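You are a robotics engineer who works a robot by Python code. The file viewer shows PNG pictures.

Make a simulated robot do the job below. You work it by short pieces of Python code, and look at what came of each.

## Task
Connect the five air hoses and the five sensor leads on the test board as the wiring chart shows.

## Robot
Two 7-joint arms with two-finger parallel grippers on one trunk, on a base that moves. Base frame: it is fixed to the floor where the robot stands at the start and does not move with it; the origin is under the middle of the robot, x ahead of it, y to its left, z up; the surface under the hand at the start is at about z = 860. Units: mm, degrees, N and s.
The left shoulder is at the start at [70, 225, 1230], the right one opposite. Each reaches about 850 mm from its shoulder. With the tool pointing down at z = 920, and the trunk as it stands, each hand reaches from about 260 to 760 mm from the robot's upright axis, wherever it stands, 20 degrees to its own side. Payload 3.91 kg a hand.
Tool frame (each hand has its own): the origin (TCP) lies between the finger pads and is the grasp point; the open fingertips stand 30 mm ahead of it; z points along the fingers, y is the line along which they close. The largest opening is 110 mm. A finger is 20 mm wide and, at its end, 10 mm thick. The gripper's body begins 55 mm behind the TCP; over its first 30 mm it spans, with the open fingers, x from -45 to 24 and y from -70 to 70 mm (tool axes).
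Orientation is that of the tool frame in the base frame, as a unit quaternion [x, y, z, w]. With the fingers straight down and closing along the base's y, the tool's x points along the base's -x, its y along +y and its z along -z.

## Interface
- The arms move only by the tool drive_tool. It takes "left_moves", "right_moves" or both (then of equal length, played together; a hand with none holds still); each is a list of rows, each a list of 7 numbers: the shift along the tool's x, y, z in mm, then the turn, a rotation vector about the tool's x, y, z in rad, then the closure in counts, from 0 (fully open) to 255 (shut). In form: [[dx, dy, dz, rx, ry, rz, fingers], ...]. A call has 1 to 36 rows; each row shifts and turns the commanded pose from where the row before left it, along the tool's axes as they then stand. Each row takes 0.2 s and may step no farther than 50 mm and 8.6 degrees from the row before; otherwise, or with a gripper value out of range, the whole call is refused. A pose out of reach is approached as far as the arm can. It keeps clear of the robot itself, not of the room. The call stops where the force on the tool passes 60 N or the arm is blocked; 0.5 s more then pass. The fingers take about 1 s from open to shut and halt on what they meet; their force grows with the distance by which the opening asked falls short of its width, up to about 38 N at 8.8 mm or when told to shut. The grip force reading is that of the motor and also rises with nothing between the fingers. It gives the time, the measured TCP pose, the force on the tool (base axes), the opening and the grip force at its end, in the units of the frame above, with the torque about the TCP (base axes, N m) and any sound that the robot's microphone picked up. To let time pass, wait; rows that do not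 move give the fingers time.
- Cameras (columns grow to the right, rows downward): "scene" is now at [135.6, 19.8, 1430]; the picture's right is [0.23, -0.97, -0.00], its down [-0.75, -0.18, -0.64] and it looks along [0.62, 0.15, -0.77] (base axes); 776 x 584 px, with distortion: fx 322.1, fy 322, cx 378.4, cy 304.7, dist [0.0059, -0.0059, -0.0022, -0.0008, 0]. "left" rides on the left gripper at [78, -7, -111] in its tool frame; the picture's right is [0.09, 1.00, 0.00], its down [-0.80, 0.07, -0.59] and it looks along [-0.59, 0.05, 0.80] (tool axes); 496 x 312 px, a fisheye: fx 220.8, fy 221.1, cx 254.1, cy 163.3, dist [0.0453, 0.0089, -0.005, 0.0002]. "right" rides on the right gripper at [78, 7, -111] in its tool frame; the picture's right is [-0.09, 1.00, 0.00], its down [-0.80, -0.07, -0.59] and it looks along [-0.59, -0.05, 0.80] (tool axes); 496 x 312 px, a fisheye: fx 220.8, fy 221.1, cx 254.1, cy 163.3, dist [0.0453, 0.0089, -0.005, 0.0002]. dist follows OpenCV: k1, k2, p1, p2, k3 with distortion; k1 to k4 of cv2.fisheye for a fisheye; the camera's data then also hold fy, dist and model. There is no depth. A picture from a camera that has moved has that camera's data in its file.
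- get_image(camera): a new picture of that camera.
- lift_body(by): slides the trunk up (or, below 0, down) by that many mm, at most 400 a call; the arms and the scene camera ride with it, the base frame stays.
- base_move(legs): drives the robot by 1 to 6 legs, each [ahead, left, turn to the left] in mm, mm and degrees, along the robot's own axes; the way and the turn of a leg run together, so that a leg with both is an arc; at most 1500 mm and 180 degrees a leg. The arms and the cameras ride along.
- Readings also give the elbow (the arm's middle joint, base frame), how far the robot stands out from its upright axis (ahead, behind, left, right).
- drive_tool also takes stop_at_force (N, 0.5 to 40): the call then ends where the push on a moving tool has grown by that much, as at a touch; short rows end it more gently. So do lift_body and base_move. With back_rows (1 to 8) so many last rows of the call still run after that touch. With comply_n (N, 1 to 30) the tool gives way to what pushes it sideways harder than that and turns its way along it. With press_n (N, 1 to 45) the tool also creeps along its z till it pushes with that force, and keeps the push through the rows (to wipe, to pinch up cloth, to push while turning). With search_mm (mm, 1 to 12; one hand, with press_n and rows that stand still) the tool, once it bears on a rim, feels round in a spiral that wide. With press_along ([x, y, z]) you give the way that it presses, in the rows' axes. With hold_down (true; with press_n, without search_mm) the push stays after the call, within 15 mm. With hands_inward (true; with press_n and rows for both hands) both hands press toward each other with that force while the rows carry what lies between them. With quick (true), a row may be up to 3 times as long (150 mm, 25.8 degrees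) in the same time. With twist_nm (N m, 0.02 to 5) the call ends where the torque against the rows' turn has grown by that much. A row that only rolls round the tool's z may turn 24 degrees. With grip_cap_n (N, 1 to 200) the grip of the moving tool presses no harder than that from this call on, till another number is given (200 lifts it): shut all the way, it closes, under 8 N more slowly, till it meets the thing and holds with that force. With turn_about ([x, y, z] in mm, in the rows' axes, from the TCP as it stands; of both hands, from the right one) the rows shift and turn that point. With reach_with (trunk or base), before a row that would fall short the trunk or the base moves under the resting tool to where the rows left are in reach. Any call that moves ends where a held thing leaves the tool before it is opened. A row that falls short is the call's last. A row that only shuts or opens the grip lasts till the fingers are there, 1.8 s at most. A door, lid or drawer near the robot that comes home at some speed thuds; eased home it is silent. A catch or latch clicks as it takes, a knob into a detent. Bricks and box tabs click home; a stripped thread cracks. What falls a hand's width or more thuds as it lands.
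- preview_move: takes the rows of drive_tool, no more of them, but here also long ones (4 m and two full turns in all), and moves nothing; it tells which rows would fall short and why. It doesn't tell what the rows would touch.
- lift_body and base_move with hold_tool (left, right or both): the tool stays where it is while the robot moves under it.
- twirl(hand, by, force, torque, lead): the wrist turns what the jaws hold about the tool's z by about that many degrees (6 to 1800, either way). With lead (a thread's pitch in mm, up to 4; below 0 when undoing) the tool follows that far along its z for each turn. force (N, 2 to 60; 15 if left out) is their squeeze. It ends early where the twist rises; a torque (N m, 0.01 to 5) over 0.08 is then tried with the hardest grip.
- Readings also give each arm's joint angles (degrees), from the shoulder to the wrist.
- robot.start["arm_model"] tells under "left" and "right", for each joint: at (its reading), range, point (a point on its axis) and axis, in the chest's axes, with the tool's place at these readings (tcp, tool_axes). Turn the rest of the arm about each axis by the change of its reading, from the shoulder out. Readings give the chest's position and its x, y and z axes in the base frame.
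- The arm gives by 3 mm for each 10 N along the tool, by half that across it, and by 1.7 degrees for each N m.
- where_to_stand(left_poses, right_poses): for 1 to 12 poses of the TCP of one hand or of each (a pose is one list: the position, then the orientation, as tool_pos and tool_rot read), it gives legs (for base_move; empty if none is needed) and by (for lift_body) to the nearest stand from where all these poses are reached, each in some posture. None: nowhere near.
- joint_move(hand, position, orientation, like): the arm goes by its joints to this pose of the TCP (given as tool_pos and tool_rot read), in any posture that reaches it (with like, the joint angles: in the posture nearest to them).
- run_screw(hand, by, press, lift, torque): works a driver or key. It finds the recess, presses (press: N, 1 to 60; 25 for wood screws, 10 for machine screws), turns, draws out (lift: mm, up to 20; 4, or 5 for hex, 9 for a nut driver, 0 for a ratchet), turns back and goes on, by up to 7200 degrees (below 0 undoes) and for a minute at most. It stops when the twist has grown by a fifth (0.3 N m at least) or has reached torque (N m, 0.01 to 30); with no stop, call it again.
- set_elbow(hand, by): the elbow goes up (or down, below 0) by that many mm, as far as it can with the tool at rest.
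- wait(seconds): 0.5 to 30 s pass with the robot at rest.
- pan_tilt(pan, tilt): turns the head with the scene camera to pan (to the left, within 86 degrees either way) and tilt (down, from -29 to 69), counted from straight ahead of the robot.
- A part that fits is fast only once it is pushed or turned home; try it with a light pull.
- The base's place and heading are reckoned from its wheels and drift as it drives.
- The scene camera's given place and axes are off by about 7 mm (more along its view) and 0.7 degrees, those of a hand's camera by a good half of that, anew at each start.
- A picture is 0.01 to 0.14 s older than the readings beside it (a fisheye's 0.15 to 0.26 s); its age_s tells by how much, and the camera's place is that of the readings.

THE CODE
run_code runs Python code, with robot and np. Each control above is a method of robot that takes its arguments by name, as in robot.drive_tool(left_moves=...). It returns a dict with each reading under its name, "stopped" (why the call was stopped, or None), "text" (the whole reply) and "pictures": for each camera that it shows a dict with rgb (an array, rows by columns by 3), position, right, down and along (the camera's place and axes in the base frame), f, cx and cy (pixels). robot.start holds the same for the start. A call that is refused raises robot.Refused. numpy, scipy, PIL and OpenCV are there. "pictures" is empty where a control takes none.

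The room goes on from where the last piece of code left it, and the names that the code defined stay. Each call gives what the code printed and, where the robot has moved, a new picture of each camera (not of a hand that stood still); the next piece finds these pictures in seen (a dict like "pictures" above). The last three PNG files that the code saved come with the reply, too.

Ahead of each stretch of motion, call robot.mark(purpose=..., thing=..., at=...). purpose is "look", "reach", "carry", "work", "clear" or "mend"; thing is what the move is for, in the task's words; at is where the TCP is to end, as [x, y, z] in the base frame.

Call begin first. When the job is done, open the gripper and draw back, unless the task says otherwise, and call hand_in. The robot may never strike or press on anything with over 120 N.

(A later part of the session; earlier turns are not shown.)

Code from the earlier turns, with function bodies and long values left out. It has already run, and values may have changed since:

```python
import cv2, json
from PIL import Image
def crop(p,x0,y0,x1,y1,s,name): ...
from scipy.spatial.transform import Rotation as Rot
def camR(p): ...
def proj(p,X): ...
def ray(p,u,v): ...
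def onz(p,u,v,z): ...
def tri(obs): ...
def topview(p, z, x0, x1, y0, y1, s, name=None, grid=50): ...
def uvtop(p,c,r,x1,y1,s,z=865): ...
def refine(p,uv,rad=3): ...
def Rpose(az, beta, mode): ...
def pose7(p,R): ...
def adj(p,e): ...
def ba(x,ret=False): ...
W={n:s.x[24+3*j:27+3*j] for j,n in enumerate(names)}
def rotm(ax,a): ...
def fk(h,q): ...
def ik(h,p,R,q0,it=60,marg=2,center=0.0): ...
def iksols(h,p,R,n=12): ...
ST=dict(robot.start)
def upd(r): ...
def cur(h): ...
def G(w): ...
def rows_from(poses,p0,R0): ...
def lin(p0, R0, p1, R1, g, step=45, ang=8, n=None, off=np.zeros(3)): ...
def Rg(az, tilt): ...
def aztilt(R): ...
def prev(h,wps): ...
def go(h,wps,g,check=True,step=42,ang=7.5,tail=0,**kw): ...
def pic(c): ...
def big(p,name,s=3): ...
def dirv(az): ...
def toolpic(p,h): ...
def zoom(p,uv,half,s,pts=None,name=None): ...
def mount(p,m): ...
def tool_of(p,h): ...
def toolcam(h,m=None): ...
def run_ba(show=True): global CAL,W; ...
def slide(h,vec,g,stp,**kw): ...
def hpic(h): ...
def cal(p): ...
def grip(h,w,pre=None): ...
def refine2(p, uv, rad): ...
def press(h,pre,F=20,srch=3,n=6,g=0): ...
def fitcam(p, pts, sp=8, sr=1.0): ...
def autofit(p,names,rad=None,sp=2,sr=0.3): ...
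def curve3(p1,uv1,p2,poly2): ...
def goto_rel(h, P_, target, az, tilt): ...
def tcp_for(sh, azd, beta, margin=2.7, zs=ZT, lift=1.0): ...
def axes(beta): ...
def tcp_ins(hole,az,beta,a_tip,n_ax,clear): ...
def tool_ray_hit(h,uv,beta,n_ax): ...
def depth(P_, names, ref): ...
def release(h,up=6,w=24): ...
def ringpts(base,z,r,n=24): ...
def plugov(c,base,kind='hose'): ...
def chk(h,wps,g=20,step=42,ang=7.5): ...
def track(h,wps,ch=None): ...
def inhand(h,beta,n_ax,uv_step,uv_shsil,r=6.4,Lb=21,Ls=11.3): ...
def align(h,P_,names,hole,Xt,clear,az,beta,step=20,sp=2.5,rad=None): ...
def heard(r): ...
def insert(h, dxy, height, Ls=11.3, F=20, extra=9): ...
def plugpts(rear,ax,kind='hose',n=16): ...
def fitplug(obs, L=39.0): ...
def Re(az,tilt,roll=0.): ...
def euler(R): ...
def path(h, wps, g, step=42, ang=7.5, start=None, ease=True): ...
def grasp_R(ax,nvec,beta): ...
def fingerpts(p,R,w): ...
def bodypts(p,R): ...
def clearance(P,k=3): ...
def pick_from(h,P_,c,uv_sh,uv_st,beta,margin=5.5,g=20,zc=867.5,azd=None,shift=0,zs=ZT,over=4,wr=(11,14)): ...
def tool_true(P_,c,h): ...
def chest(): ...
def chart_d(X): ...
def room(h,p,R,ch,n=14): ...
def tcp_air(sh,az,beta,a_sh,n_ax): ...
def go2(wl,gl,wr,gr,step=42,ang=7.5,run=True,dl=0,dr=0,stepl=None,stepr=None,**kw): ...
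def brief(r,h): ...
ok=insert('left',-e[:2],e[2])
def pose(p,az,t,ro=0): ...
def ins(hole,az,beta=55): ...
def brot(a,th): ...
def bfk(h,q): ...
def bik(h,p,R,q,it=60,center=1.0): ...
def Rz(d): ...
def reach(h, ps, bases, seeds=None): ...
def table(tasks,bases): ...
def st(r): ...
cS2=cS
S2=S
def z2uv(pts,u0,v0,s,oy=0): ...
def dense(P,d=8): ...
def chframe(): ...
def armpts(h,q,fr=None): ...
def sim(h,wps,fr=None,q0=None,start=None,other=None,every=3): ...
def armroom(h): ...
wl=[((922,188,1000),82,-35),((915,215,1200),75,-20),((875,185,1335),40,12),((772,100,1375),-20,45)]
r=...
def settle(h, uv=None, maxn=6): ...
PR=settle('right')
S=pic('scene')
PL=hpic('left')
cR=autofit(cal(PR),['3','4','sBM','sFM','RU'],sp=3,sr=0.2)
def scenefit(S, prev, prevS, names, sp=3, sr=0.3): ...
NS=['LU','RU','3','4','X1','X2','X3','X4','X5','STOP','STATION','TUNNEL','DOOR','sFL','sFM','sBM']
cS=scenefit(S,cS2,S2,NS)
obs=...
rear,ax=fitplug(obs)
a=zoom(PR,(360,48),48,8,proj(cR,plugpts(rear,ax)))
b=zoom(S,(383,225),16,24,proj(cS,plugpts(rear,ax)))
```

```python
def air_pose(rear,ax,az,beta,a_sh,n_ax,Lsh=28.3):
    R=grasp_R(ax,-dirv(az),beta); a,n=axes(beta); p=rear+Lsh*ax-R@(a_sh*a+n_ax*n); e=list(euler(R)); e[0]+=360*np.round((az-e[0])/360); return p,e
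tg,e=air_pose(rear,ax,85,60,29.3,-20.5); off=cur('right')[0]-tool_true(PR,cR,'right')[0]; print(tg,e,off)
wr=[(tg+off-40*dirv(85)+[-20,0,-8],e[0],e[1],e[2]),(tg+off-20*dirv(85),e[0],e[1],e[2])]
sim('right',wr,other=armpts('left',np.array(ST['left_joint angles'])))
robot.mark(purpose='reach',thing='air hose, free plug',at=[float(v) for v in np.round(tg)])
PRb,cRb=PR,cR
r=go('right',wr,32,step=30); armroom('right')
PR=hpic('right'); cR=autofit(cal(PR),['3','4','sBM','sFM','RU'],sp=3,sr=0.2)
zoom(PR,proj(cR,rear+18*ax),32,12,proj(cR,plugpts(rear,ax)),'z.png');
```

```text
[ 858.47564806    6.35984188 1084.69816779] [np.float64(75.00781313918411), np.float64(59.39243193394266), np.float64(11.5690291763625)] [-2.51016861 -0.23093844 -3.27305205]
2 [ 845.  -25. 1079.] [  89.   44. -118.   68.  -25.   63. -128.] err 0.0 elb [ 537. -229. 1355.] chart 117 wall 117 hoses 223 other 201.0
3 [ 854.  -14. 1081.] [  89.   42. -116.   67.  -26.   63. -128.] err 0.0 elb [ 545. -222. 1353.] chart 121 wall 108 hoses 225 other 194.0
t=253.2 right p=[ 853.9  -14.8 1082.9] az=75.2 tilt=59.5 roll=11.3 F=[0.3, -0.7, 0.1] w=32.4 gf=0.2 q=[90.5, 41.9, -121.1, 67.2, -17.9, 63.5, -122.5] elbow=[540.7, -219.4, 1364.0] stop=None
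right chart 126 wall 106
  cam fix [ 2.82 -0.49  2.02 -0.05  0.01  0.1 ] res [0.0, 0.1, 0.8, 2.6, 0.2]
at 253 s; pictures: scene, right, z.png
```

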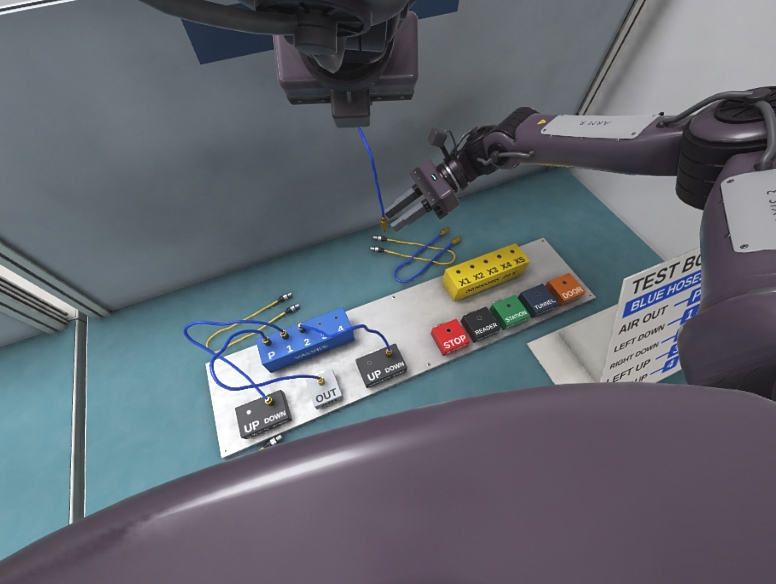

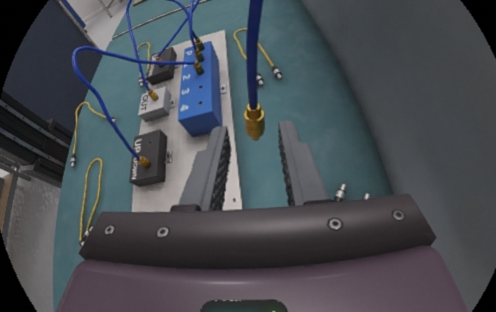

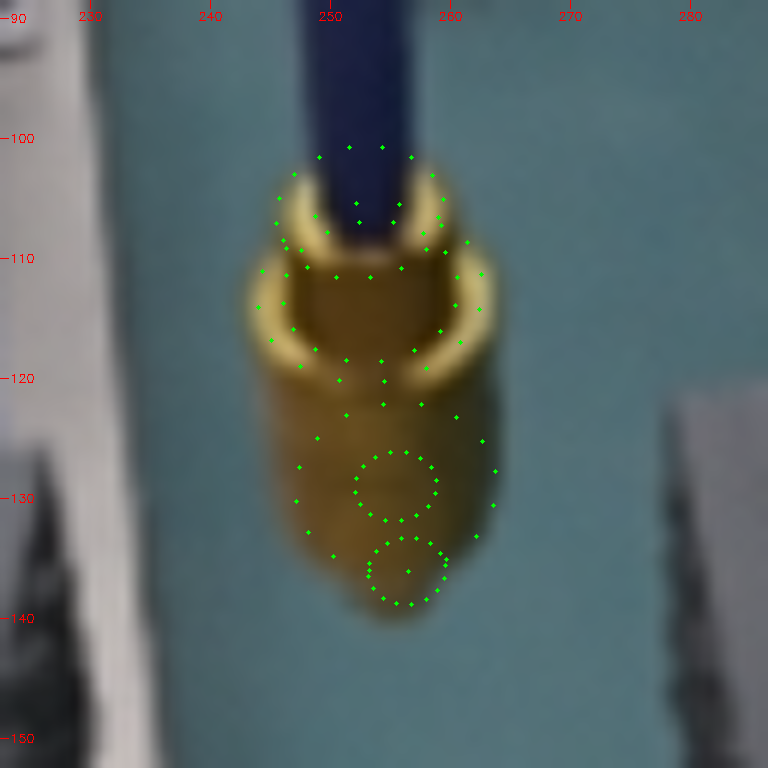

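```python
obs=[(cRb,0,374.7,22.8),(cRb,7.6,369.0,35.3),(cRb,28.5,356.0,62.3),(cRb,39.6,350.0,73.8),(cS,0,382.4,216.7),(cS,7.6,382.9,219.8),(cS,28.5,383.6,227.0),(cS,39.6,383.8,231.0),(cR,0,252.9,105.8),(cR,7.6,253.4,113.6),(cR,28.5,254.7,130.0),(cR,39.6,255.3,137.2)]
rear,ax=fitplug(obs); print(ax)
tg,e=air_pose(rear,ax,85,60,29.3,-20.5); off=cur('right')[0]-tool_true(PR,cR,'right')[0]; print(tg,e,off)
r=go('right',[(tg+off,*e)],30,step=22)
PRa=hpic('right')
r=grip('right',0)
PR=hpic('right'); S=pic('scene')
a=zoom(PRa,(255,140),32,12); b=zoom(PR,(255,140),32,12)
Image.fromarray(np.hstack([a,b])).save('z.png'); zoom(S,(388,220),24,16,None,'s.png');
```

```text
free length 38.1 rear [ 860.2   26.6 1084. ] az -178.3 pitch -83.2 res [-0.   0.5  0.3 -0.7 -0.2 -0.1 -0.6  1.1  0.5 -0.6  0.1 -0.7 -0.1  0.1
 -0.   0.2 -0.4  0.2 -0.1 -0.6  0.3 -0.4  0.5 -0.2  0. ]
[-0.11854109 -0.00361979 -0.99294255]
[ 858.5913384     6.18627744 1085.24680319] [np.float64(73.82241286187913), np.float64(58.53873478782899), np.float64(13.042709844907018)] [-2.13235188 -0.85533508 -2.83907884]
t=254.5 right p=[ 857.3    6.4 1082. ] az=73.5 tilt=58.6 roll=13.3 F=[0.2, 0.1, -0.5] w=30.3 gf=0.0 q=[90.4, 40.2, -120.4, 68.1, -18.5, 61.5, -120.8] elbow=[547.3, -213.5, 1361.1] stop=None
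t=255.2 right p=[ 856.2    6.5 1081.6] az=73.6 tilt=58.7 roll=13.6 F=[-0.4, -0.3, 0.4] w=12.4 gf=37.8 q=[90.4, 40.2, -120.4, 68.1, -18.5, 61.6, -120.8] elbow=[547.3, -213.5, 1361.1] stop=None
at 255 s; pictures: scene, right, z.png, s.png
```

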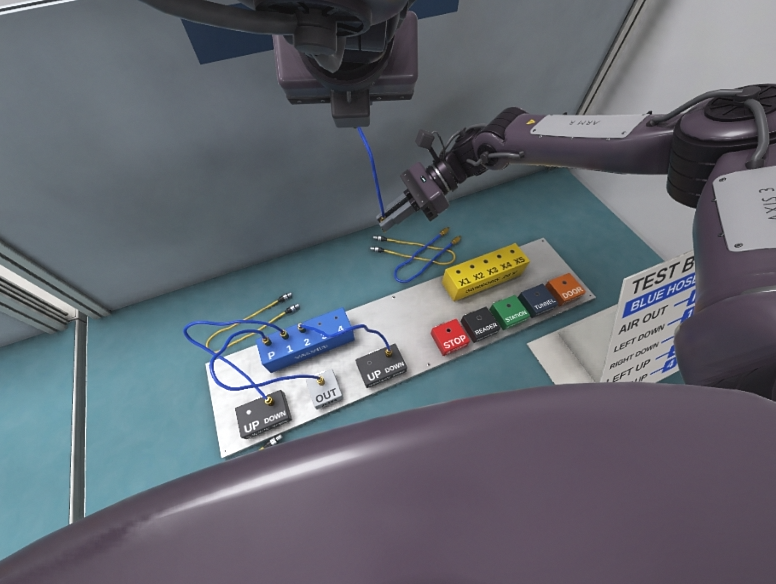

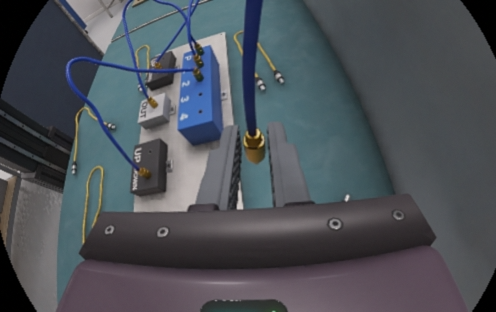

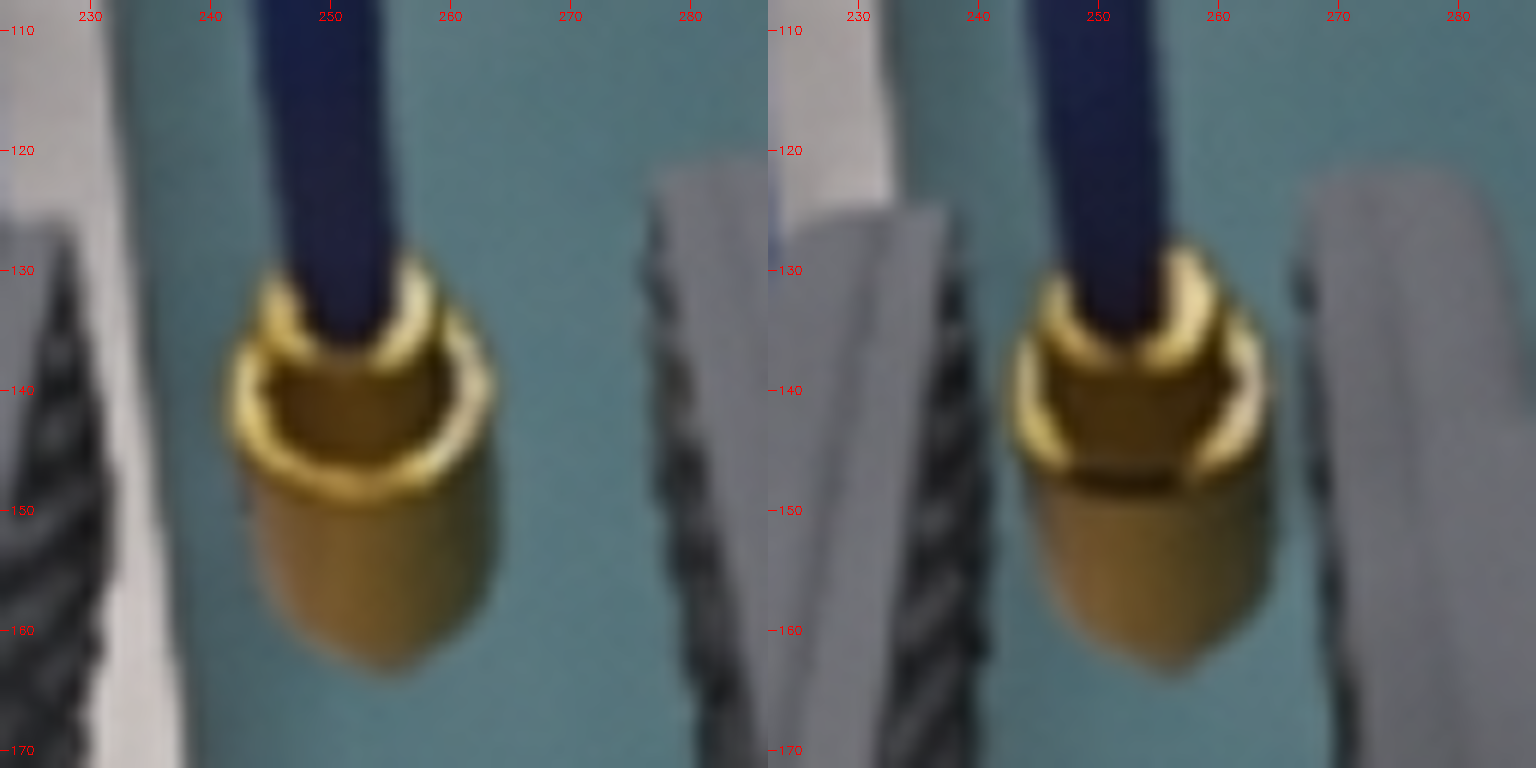

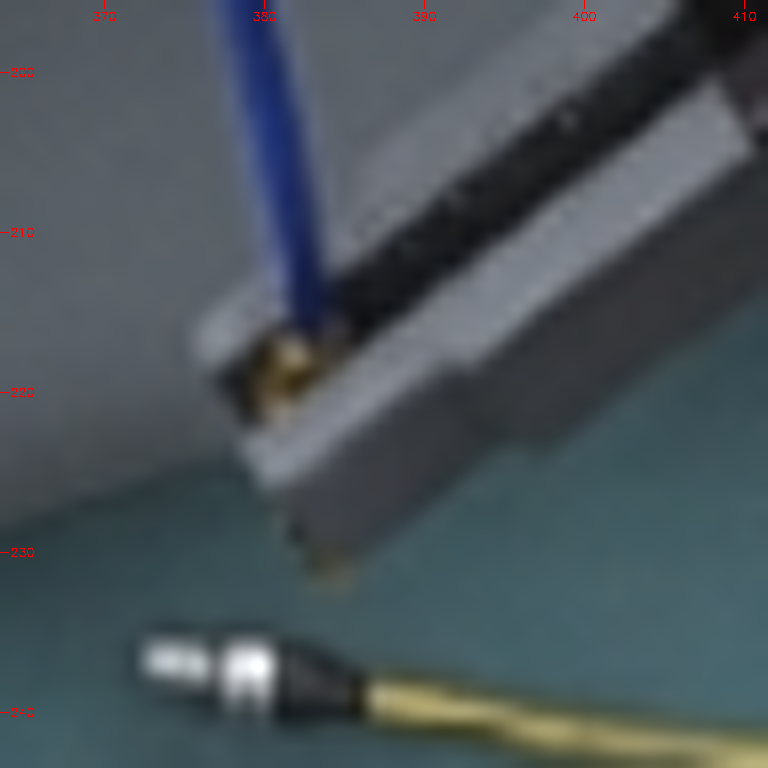

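```python
PR=hpic('right')
cRa=autofit(cal(PRa),['3','4','sBM','RU'],sp=3,sr=0.2); p,R=tool_true(PRa,cRa,'right'); a,n=axes(60)
Xl=R.T@(rear+7.6*ax-p); axl=R.T@ax; print('step a,n,y',Xl@a,Xl@n,Xl[1],'axis n,y',np.degrees(axl@n),np.degrees(axl[1]))
for n_ in(-19,-20,-21): print(n_,tool_ray_hit('right',(253.2,140.2),60,n_)[1:],tool_ray_hit('right',(256.3,163.7),60,n_+2.9)[1:])
zoom(PR,(255,140),32,12,None,'z.png');
```

```text
cam fix [ 0.72 -1.58  2.49 -0.04  0.01 -0.41] res [0.2, 0.2, 0.7, 0.3]
step a,n,y 8.152397826948127 -21.068834730270527 -0.022677197550301238 axis n,y 0.03868318514555648 0.1508248831623742
-19 (np.float64(8.6), np.float64(-0.0)) (np.float64(39.5), np.float64(-0.3))
-20 (np.float64(10.4), np.float64(-0.1)) (np.float64(41.8), np.float64(-0.4))
-21 (np.float64(12.1), np.float64(-0.2)) (np.float64(44.1), np.float64(-0.6))
at 255 s; pictures: z.png
```

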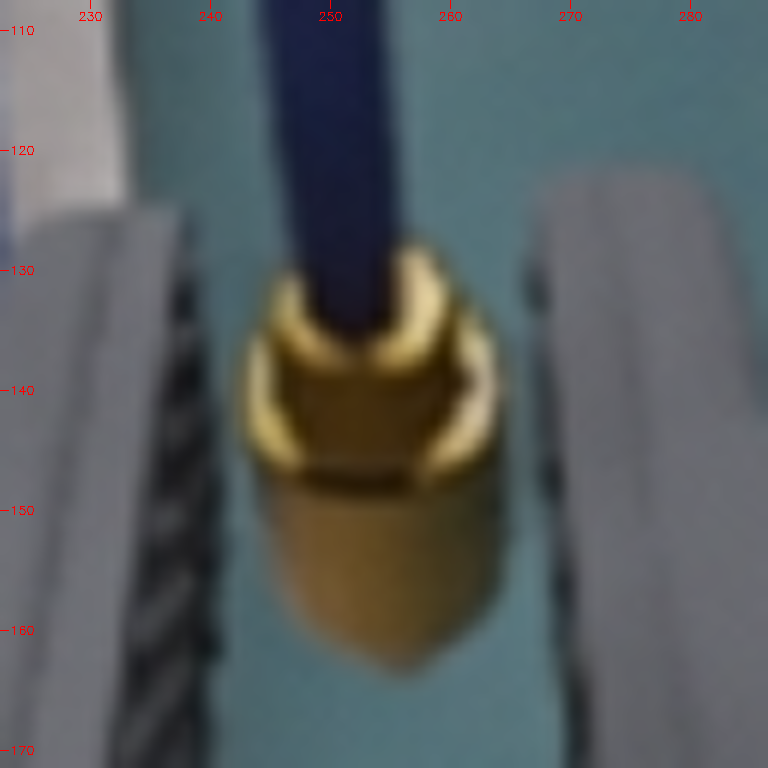

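```python
XtR=41.0*a-19.4*n+np.array([0,-0.2,0])
off=np.array([-2.3,-0.5,-2.5])
tg=W['3']+[0,0,9]-Rg(88,60)@XtR
wr=[((800,110,1040),82,60,5),(tg+off+[0,-14,8],88,60),(tg+off,88,60)]; wl=[((700,270,1255),-35,52)]
Ql=sim('left',wl); sim('right',wr,other=[armpts('left',q) for q in Ql])
robot.mark(purpose='carry',thing='air hose to port 3',at=[float(v) for v in np.round(tg)])
r=go2(wl,0,wr,0,step=36,stepl=32); armroom('right')
import time; time.sleep(0.3)
PR=hpic('right'); PL=hpic('left'); S=pic('scene'); c_=cal(PR)
big(PR,'r.png',2); big(PL,'l.png',2); zoom(PR,(255,150),32,12,proj(c_,W['3']),'z.png');
```

```text
2 [ 741.  172. 1324.] [ 143.   25. -105.  131.  -65.   -6.    2.] err 0.0 elb [ 602.  527. 1590.] chart 407 wall 254 hoses 224 other nan
4 [ 717.  229. 1284.] [115.  41. -83. 142. -82. -18.  -9.] err 12.4 elb [ 659.  590. 1470.] chart 443 wall 271 hoses 180 other nan
5 [ 705.  257. 1264.] [104.  48. -76. 142. -82. -17. -20.] err 38.3 elb [ 654.  619. 1425.] chart 462 wall 266 hoses 169 other nan
6 [ 700.  270. 1255.] [ 95.  52. -69. 142. -82. -17. -28.] err 48.8 elb [ 647.  636. 1395.] chart 473 wall 263 hoses 165 other nan
2 [ 810.   92. 1049.] [  83.   43. -112.   84.  -20.   44. -125.] err 0.0 elb [ 540. -225. 1330.] chart 94 wall 153 hoses 131 other 156.0
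5 [759. 184. 989.] [  72.   37. -109.   89.  -16.   29. -130.] err 0.0 elb [ 551. -200. 1282.] chart 58 wall 206 hoses 27 other 140.0
6 [759. 200. 980.] [  70.   34. -108.   88.  -16.   28. -130.] err 0.0 elb [ 556. -190. 1273.] chart 51 wall 206 hoses 15 other 137.0
8 left hand would fall short: row 6, 7, 8 (row 6: joint 4 at its end (1 is at the shoulder); short by 16.0 mm and 1.0 degrees; the last pose is in reach with the trunk moved by -150.0 mm; with reach_with the robot looks for a place from which the rows are in reach)
right chart 129 wall 104
at 255 s; pictures: scene, r.png, l.png, z.png
```

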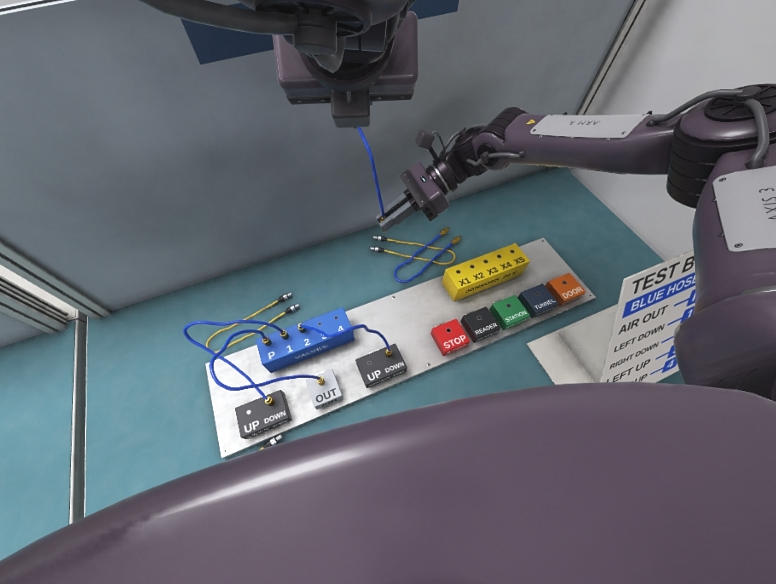

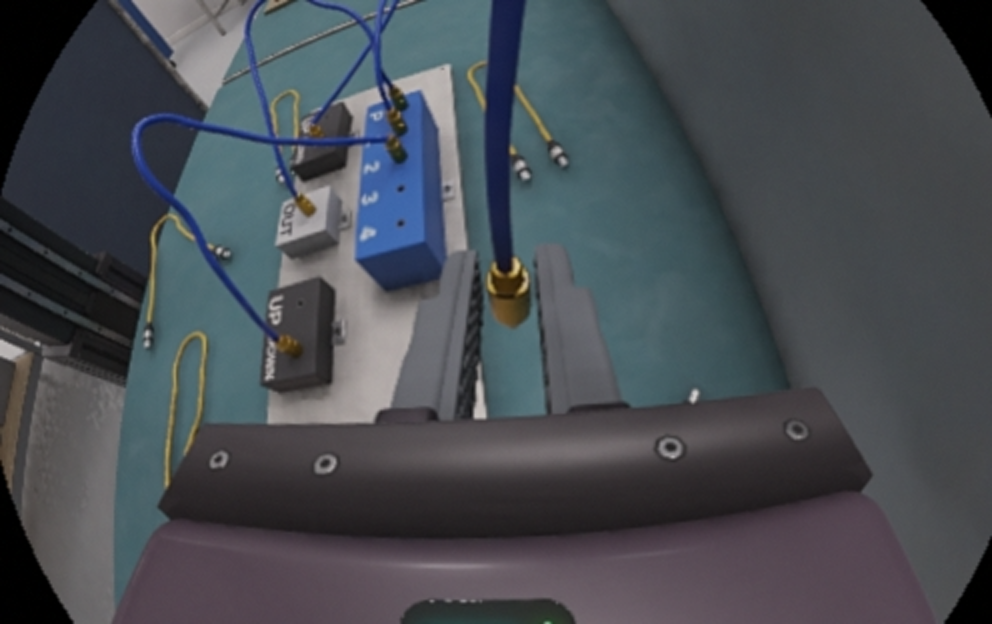

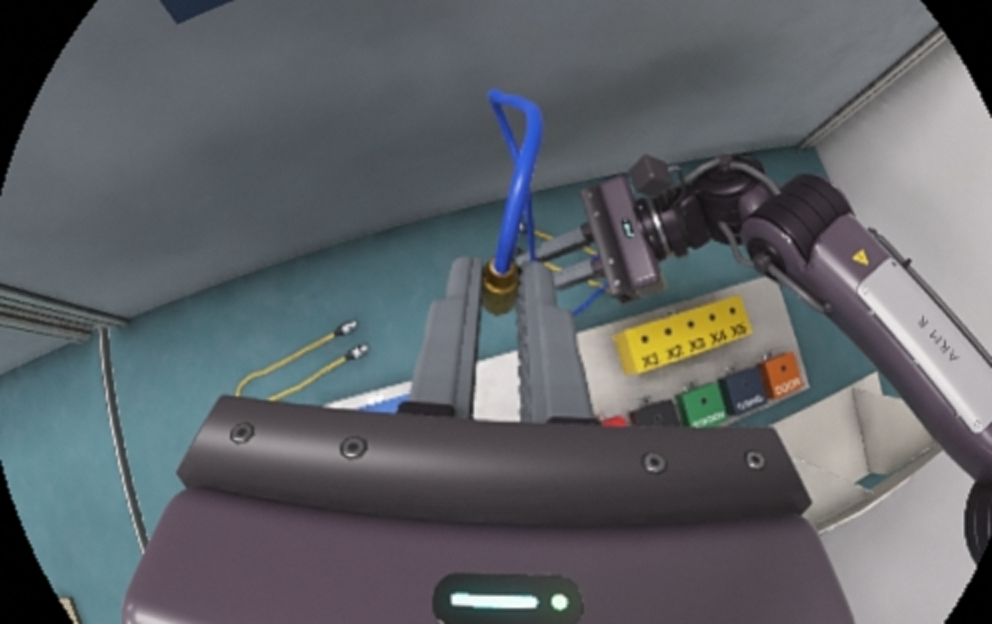

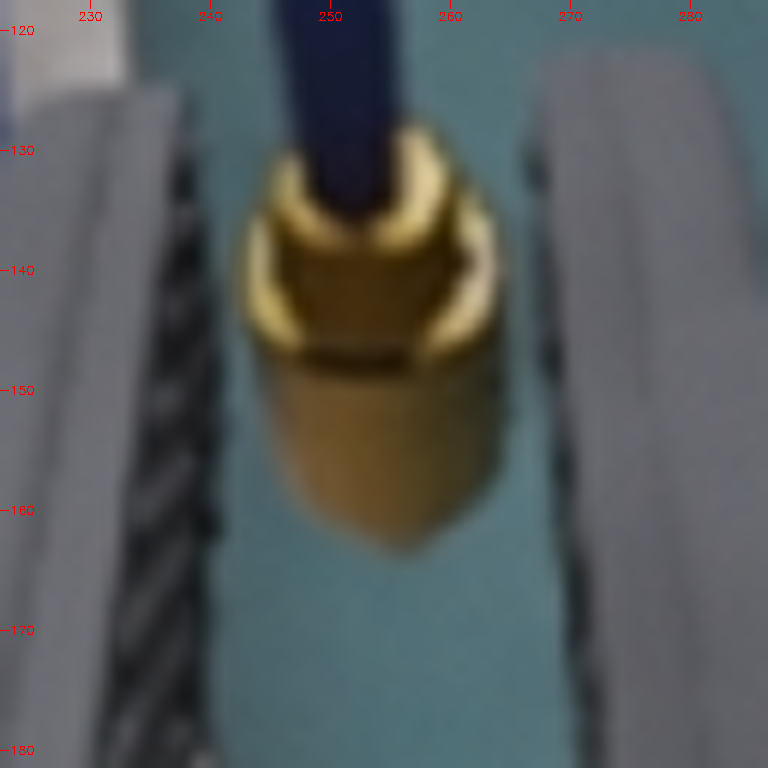

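```python
wl=[((755,255,1250),-20,48)]
Ql=sim('left',wl); sim('right',wr,other=[armpts('left',q) for q in Ql])
r=go2(wl,0,wr,0,step=36,stepl=30); armroom('right')
PR=hpic('right'); PL=hpic('left'); S=pic('scene'); c_=cal(PR)
big(PR,'r.png',2); big(PL,'l.png',2); zoom(PR,(255,150),32,12,proj(c_,W['3']),'z.png');
```

```text
2 [ 763.  179. 1311.] [ 143.   22. -108.  127.  -66.   -6.    5.] err 0.0 elb [ 606.  510. 1592.] chart 409 wall 232 hoses 219 other nan
5 [ 755.  255. 1250.] [ 134.   38. -112.  141.  -68.  -22.    1.] err 0.0 elb [ 624.  582. 1536.] chart 459 wall 240 hoses 156 other nan
2 [ 810.   92. 1049.] [  83.   43. -112.   84.  -20.   44. -125.] err 0.0 elb [ 540. -225. 1330.] chart 94 wall 153 hoses 131 other 148.0
5 [759. 184. 989.] [  72.   37. -109.   89.  -16.   29. -130.] err 0.0 elb [ 551. -200. 1282.] chart 58 wall 206 hoses 27 other 137.0
6 [759. 200. 980.] [  70.   34. -108.   88.  -16.   28. -130.] err 0.0 elb [ 556. -190. 1273.] chart 51 wall 206 hoses 15 other 134.0
8 every row is in reach
t=258.0 left p=[ 754.6  252.9 1249.4] az=-20.0 tilt=48.1 roll=-0.2 F=[-1.3, -0.4, -0.9] w=12.2 gf=37.8 q=[144.9, 31.8, -123.0, 141.8, -57.8, -20.4, 4.3] elbow=[589.6, 562.3, 1579.1] stop=None
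t=258.0 right p=[759.1 199.6 978.8] az=87.5 tilt=59.7 roll=0.1 F=[-0.1, -1.2, 0.8] w=12.3 gf=38.1 q=[75.0, 32.6, -117.3, 87.4, -7.6, 28.4, -124.8] elbow=[561.2, -183.8, 1293.8] stop=None
right chart 74 wall 204
at 258 s; pictures: scene, right, left, r.png, l.png, z.png
```

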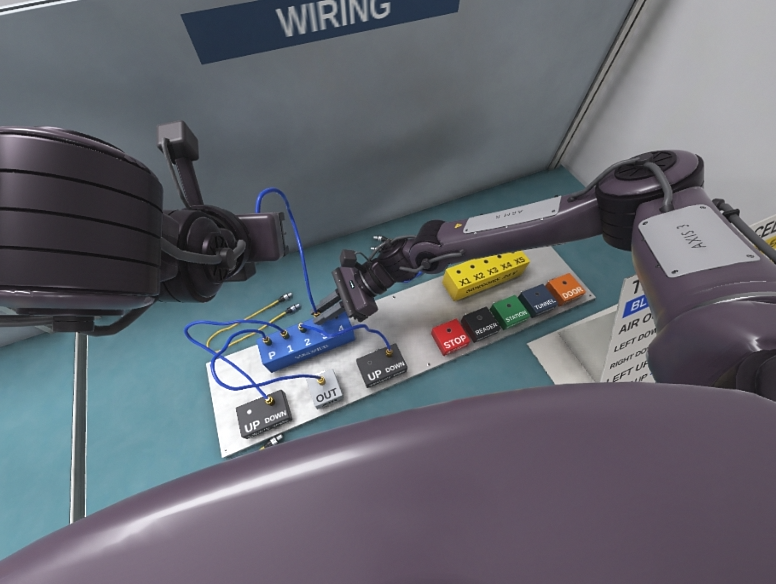

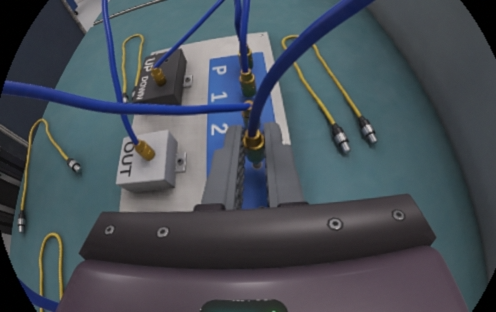

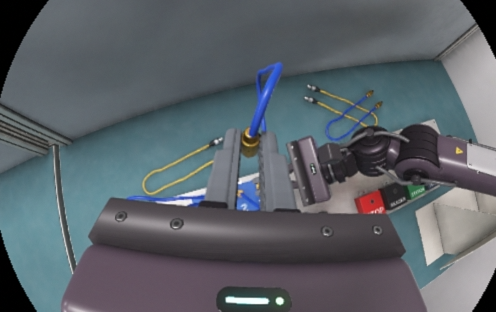

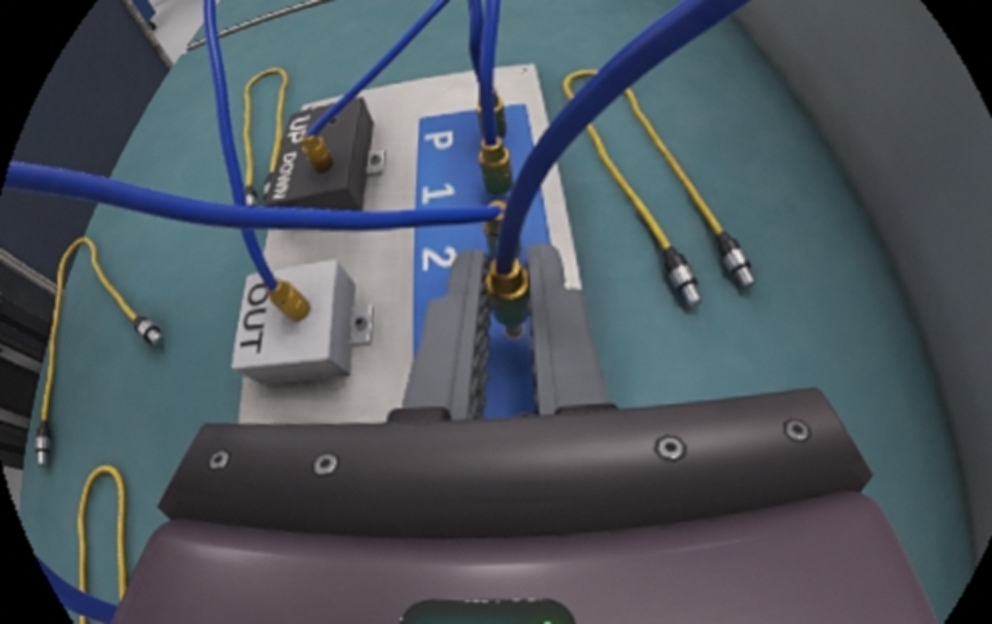

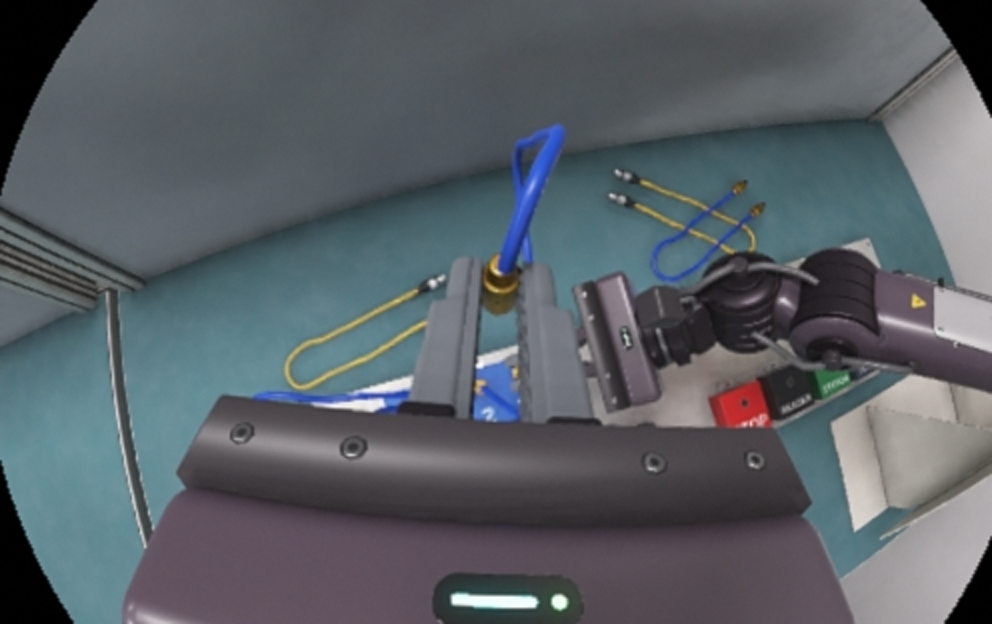

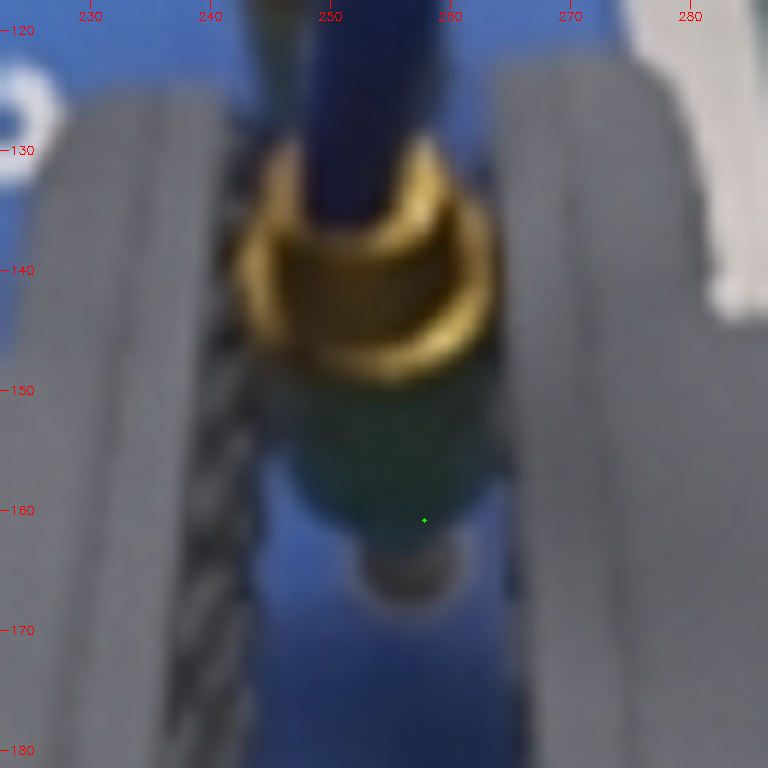

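```python
pts=[(W['3'],256.5,164.4)]+[(W[k],*refine2(PR,proj(c_,W[k]),3)) for k in('LU','sBL')]
cR=fitcam(c_,pts,sp=2.5,sr=0.15); p,R=tool_true(PR,cR,'right'); e=p+R@XtR-W['3']; print('tip-hole',e, p-cur('right')[0])
assert np.hypot(*e[:2])<4 and 4<e[2]<14
PR3,cR3=PR,cR
robot.mark(purpose='work',thing='air hose into port 3',at=[759,199,960])
ok=insert('right',-e[:2],e[2]); print(ok)
```

```text
cam fix [ 1.54  3.75 -1.58 -0.13  0.    0.34] res [0.3, 1.1, 0.3]
tip-hole [0.1233549  1.27553553 3.93879418] [ 2.00946422  1.91541088 -0.98714105]
Traceback (most recent call last):
  File "code110", line 3, in <module>
    assert np.hypot(*e[:2])<4 and 4<e[2]<14
           ^^^^^^^^^^^^^^^^^^^^^^^^^^^^^^^^
AssertionError
at 258 s; pictures: none, as the robot has not moved
```

```python
cS=scenefit(S,cS2,S2,['LU','RU','X1','X2','X3','X4','X5','STOP','STATION','TUNNEL','DOOR','sFL','sFM'])
rearT=XtR-39.6*a
zoom(S,(315,320),20,20,proj(cS,np.array([p+R@rearT,p+R@XtR,W['3'],W['2']+[0,0,26],W['1']+[0,0,26]])),'z.png')
zoom(PR,(180,120),(110,70),6,proj(cR,np.array([W[k]+[0,0,26] for k in('AIR','LD','1','2','P')])),'r.png');
```

```text
cam fix [ 2.15 -1.93  1.63  0.13  0.22  0.08] res [0.1, 0.1, 0.1, 0.0, 0.1, 1.3, 0.4, 0.3, 0.1, 0.3, 0.1, 0.3, 0.3]
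  cam fix [-0.02  0.02  0.27 -0.    0.   -0.  ] res [0.1, 0.1, 0.2, 0.1, 0.1, 1.4, 0.2, 0.3, 0.1, 0.2, 0.1, 0.3, 0.3]
at 258 s; pictures: z.png, r.png
```

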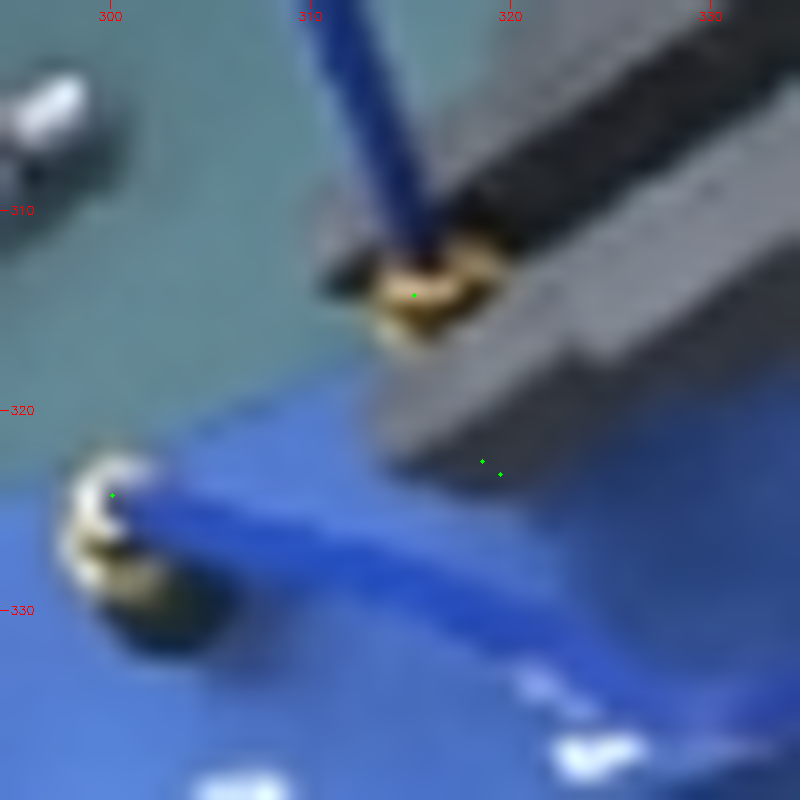

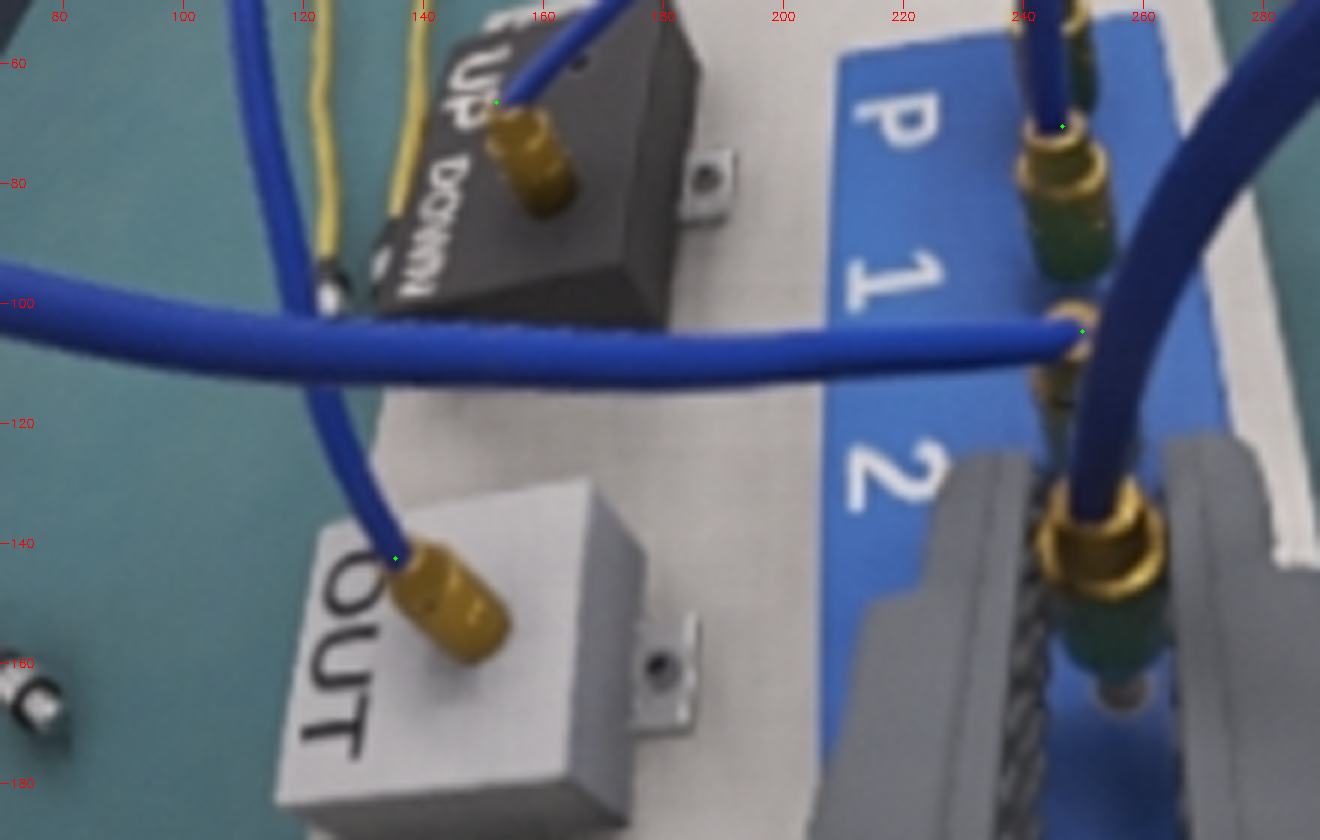

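```python
Xr,res=tri([(cR,*proj(cR,p+R@rearT)),(cS,315.8,313.2)]); e=Xr+R@(39.6*a)-W['3']; print(e,res)
robot.mark(purpose='work',thing='air hose into port 3',at=[759,199,960])
ok=insert('right',-e[:2],e[2]); print(ok)
```

```text
[ 0.26304291 -0.63286126  7.13789247] [array([ 0., -0.]), array([ 0., -0.])]
t=260.3 right p=[759.5 200.6 964.3] az=87.5 tilt=60.0 roll=0.2 F=[-0.6, -0.6, 5.0] w=12.3 gf=38.3 q=[73.2, 31.3, -117.5, 84.7, -6.6, 29.2, -125.6] elbow=[564.2, -174.1, 1285.2] stop=None
tip depth 7.4
t=262.2 right p=[759.4 200.1 959. ] az=88.9 tilt=60.8 roll=-0.9 F=[-4.8, -5.2, 20.0] w=12.3 gf=38.5 q=[71.9, 30.3, -117.5, 82.5, -5.7, 30.6, -126.4] elbow=[564.0, -171.2, 1281.2] stop=None
   > heard: snap
tip depth 12.7
True
at 262 s; pictures: scene, right
```

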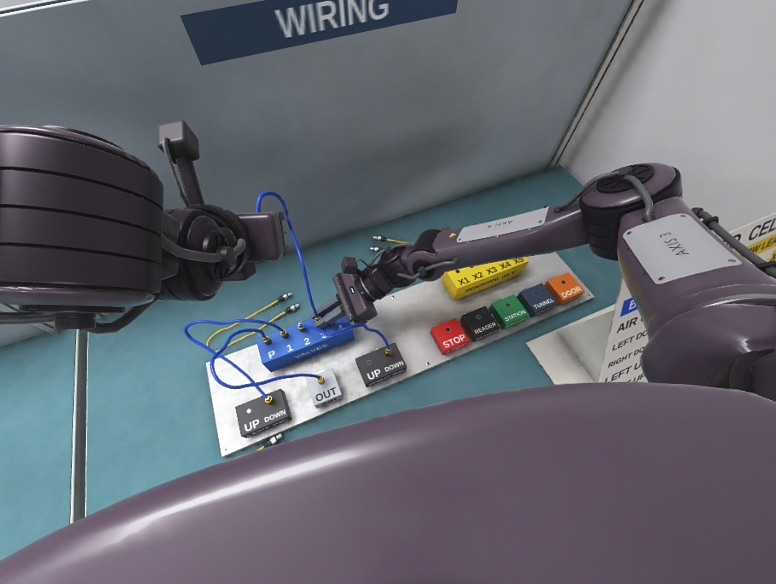

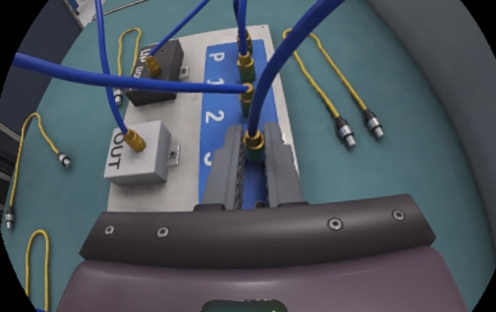

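```python
PL=hpic('left'); a,n=axes(55)
print(inhand('left',55,-24.5,(250.2,137.0),(248.4,156.9),r=6.9))
XtL=inhand('left',55,-24.5,(250.2,137.0),(248.4,156.9),r=6.9)[1]
tgl=W['LU']+[0,0,10]-Rg(-72,55)@XtL; print(tgl)
wl=[((755,325,1205),-65,50),((695,425,1150),-85,52),((636,450,1080),-80,55),((634,445,1000),-74,55),(tgl+[-2,6,10],-72,55)]
p,R=cur('right')
wr=[(p-90*R[:,2],88,60,0,24),((800,40,1060),95,35,0,22),((890,-100,1030),108,-15,0,22),((924,-168,936),112,-35,0,22)]
Qr=sim('right',wr); Ql=sim('left',wl,other=[armpts('right',q) for q in Qr],every=2)
go2(wl,0,wr,24,run=False,dl=1,stepl=32)
zoom(PL,(250,145),24,16,None,'z.png');
```

```text
step a=12.0 y=0.3; shoulder a=33.7 y=0.6; body 21.7
(array([-13.26609799,   0.45      ,  39.19799924]), array([-22.52251609,   0.45      ,  45.67941297]))
step a=12.0 y=0.3; shoulder a=33.7 y=0.6; body 21.7
[638.21489781 432.5043782  957.38326394]
2 [ 758.  109. 1012.] [  79.   46. -114.   91.  -18.   37. -131.] err 0.0 elb [ 522. -232. 1317.] chart 65 wall 206 hoses 76 other nan
5 [ 795.   48. 1059.] [  95.   41. -116.   87.  -44.   36. -138.] err 0.0 elb [ 546. -217. 1382.] chart 144 wall 161 hoses 138 other nan
8 [ 834.  -13. 1056.] [ 102.   29. -124.   75.  -57.   32. -149.] err 0.0 elb [ 582. -170. 1415.] chart 189 wall 117 hoses 204 other nan
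11 [ 873.  -71. 1041.] [ 102.   18. -131.   65.  -62.   21. -157.] err 0.0 elb [ 609. -124. 1417.] chart 205 wall 82 hoses 222 other nan
14 [ 910. -138.  987.] [  91.   11. -136.   50.  -61.    3. -164.] err 0.0 elb [ 626.  -89. 1362.] chart 184 wall 52 hoses 233 other nan
16 [ 924. -168.  936.] [  80.    6. -138.   34.  -57.   -3. -169.] err 0.0 elb [ 626.  -61. 1302.] chart 162 wall 42 hoses 222 other nan
1 [ 754.  258. 1246.] [ 119.   53. -101.  142.  -64.  -25.  -25.] err 0.0 elb [ 618.  644. 1460.] chart 475 wall 241 hoses 156 other 166.0
3 [ 755.  279. 1232.] [ 82.  71. -70. 142. -58. -18. -61.] err 0.0 elb [ 569.  701. 1362.] chart 504 wall 243 hoses 163 other 195.0
5 [ 755.  312. 1213.] [ 75.  84. -71. 138. -44.  -0. -87.] err 0.0 elb [ 506.  731. 1364.] chart 544 wall 229 hoses 148 other 221.0
7 [ 742.  361. 1189.] [  71.   94.  -74.  132.  -40.   20. -108.] err 0.0 elb [ 461.  742. 1375.] chart 579 wall 230 hoses 117 other 283.0
9 [ 700.  420. 1155.] [  65.  104.  -78.  129.  -39.   34. -128.] err 0.0 elb [ 414.  745. 1395.] chart 620 wall 265 hoses 61 other 334.0
11 [ 646.  447. 1103.] [  57.  113.  -90.  132.  -25.   34. -138.] err 0.0 elb [ 374.  739. 1424.] chart 632 wall 322 hoses 30 other 334.0
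13 [ 634.  447. 1025.] [  48.  105. -101.  127.   -8.   27. -142.] err 0.0 elb [ 412.  744. 1407.] chart 629 wall 338 hoses 51 other 334.0
15 [636. 439. 967.] [  40.   95. -103.  120.    4.   22. -142.] err 0.0 elb [ 453.  743. 1371.] chart 620 wall 339 hoses 36 other 334.0
19 every row is in reach
at 262 s; pictures: scene, z.png
```

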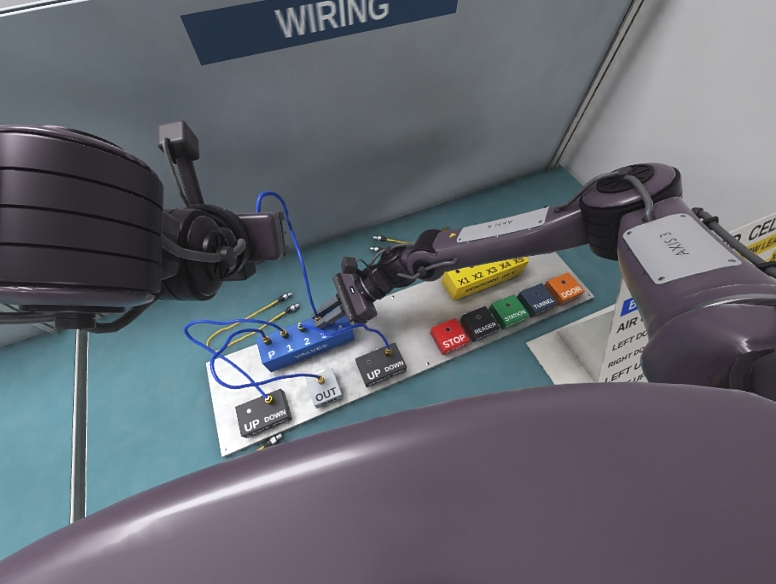

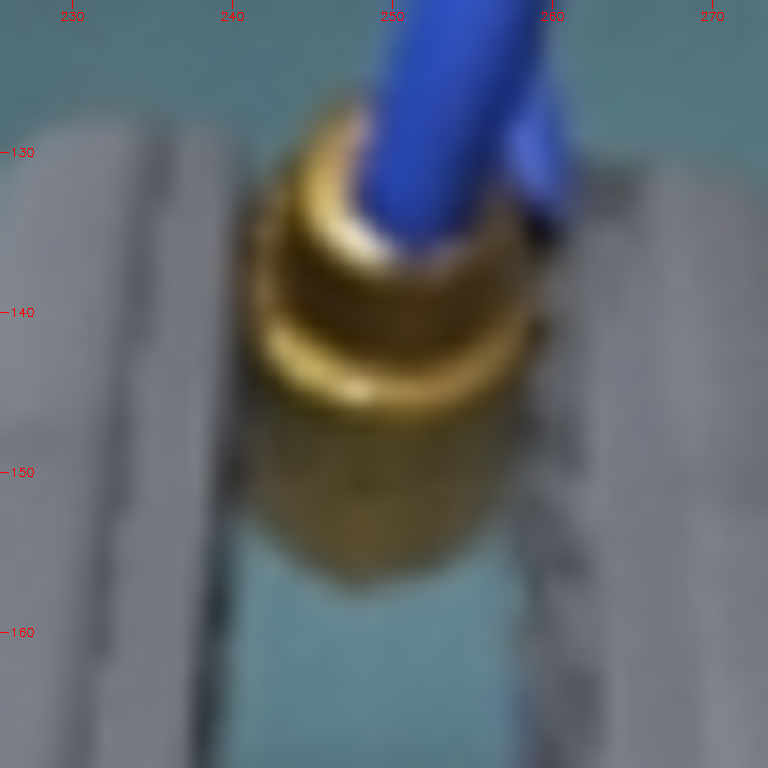

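```python
robot.mark(purpose='clear',thing='air hose in port 3',at=[758,112,1005])
r=release('right',up=8,w=24)
p,R=cur('right')
wr=[(p-90*R[:,2],88,60,0,24),((800,40,1060),94,35,0,22),((890,-100,1030),104,-15,0,22),((926,-168,936),108,-35,0,22)]
wl=[((755,325,1205),-62,50),((695,425,1150),-82,52),((636,450,1080),-80,55),((634,445,1005),-74,55),(tgl+[0,0,2],-72,55)]
robot.mark(purpose='carry',thing='air hose to LEFT UP',at=[float(v) for v in np.round(tgl)])
r=go2(wl,0,wr,24,dl=1,stepl=30,stop_at_force=None) if False else go2(wl,0,wr,24,dl=1,stepl=30)
armroom('right')
PR=hpic('right'); PL=hpic('left'); S=pic('scene'); c_=cal(PL)
big(S,'s.png',2); big(PL,'l.png',2); zoom(PL,(250,150),32,12,proj(c_,W['LU']),'z.png');
```

```text
t=263.7 right p=[760.6 200.  956.8] az=87.9 tilt=59.7 roll=-0.3 F=[0.4, 0.7, -0.7] w=23.7 gf=0.1 q=[72.4, 30.6, -117.7, 83.5, -6.5, 29.3, -126.2] elbow=[565.9, -175.1, 1281.8] stop=None
20 every row is in reach
t=268.9 left p=[639.1 429.3 957.6] az=-71.8 tilt=54.8 roll=-0.5 F=[-0.9, 0.3, 0.9] w=12.2 gf=38.1 q=[85.3, 92.9, -147.8, 118.5, 2.0, 20.0, -143.4] elbow=[453.9, 745.1, 1357.9] stop=None
t=268.9 right p=[ 924.9 -166.7  935.2] az=108.3 tilt=-34.9 roll=0.0 F=[-0.2, 0.5, -1.0] w=21.4 gf=0.1 q=[78.6, 1.5, -145.7, 28.3, -56.7, 5.4, -162.7] elbow=[626.7, -40.3, 1295.5] stop=None
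right chart 175 wall 37
at 269 s; pictures: scene, right, left, s.png, l.png, z.png
```

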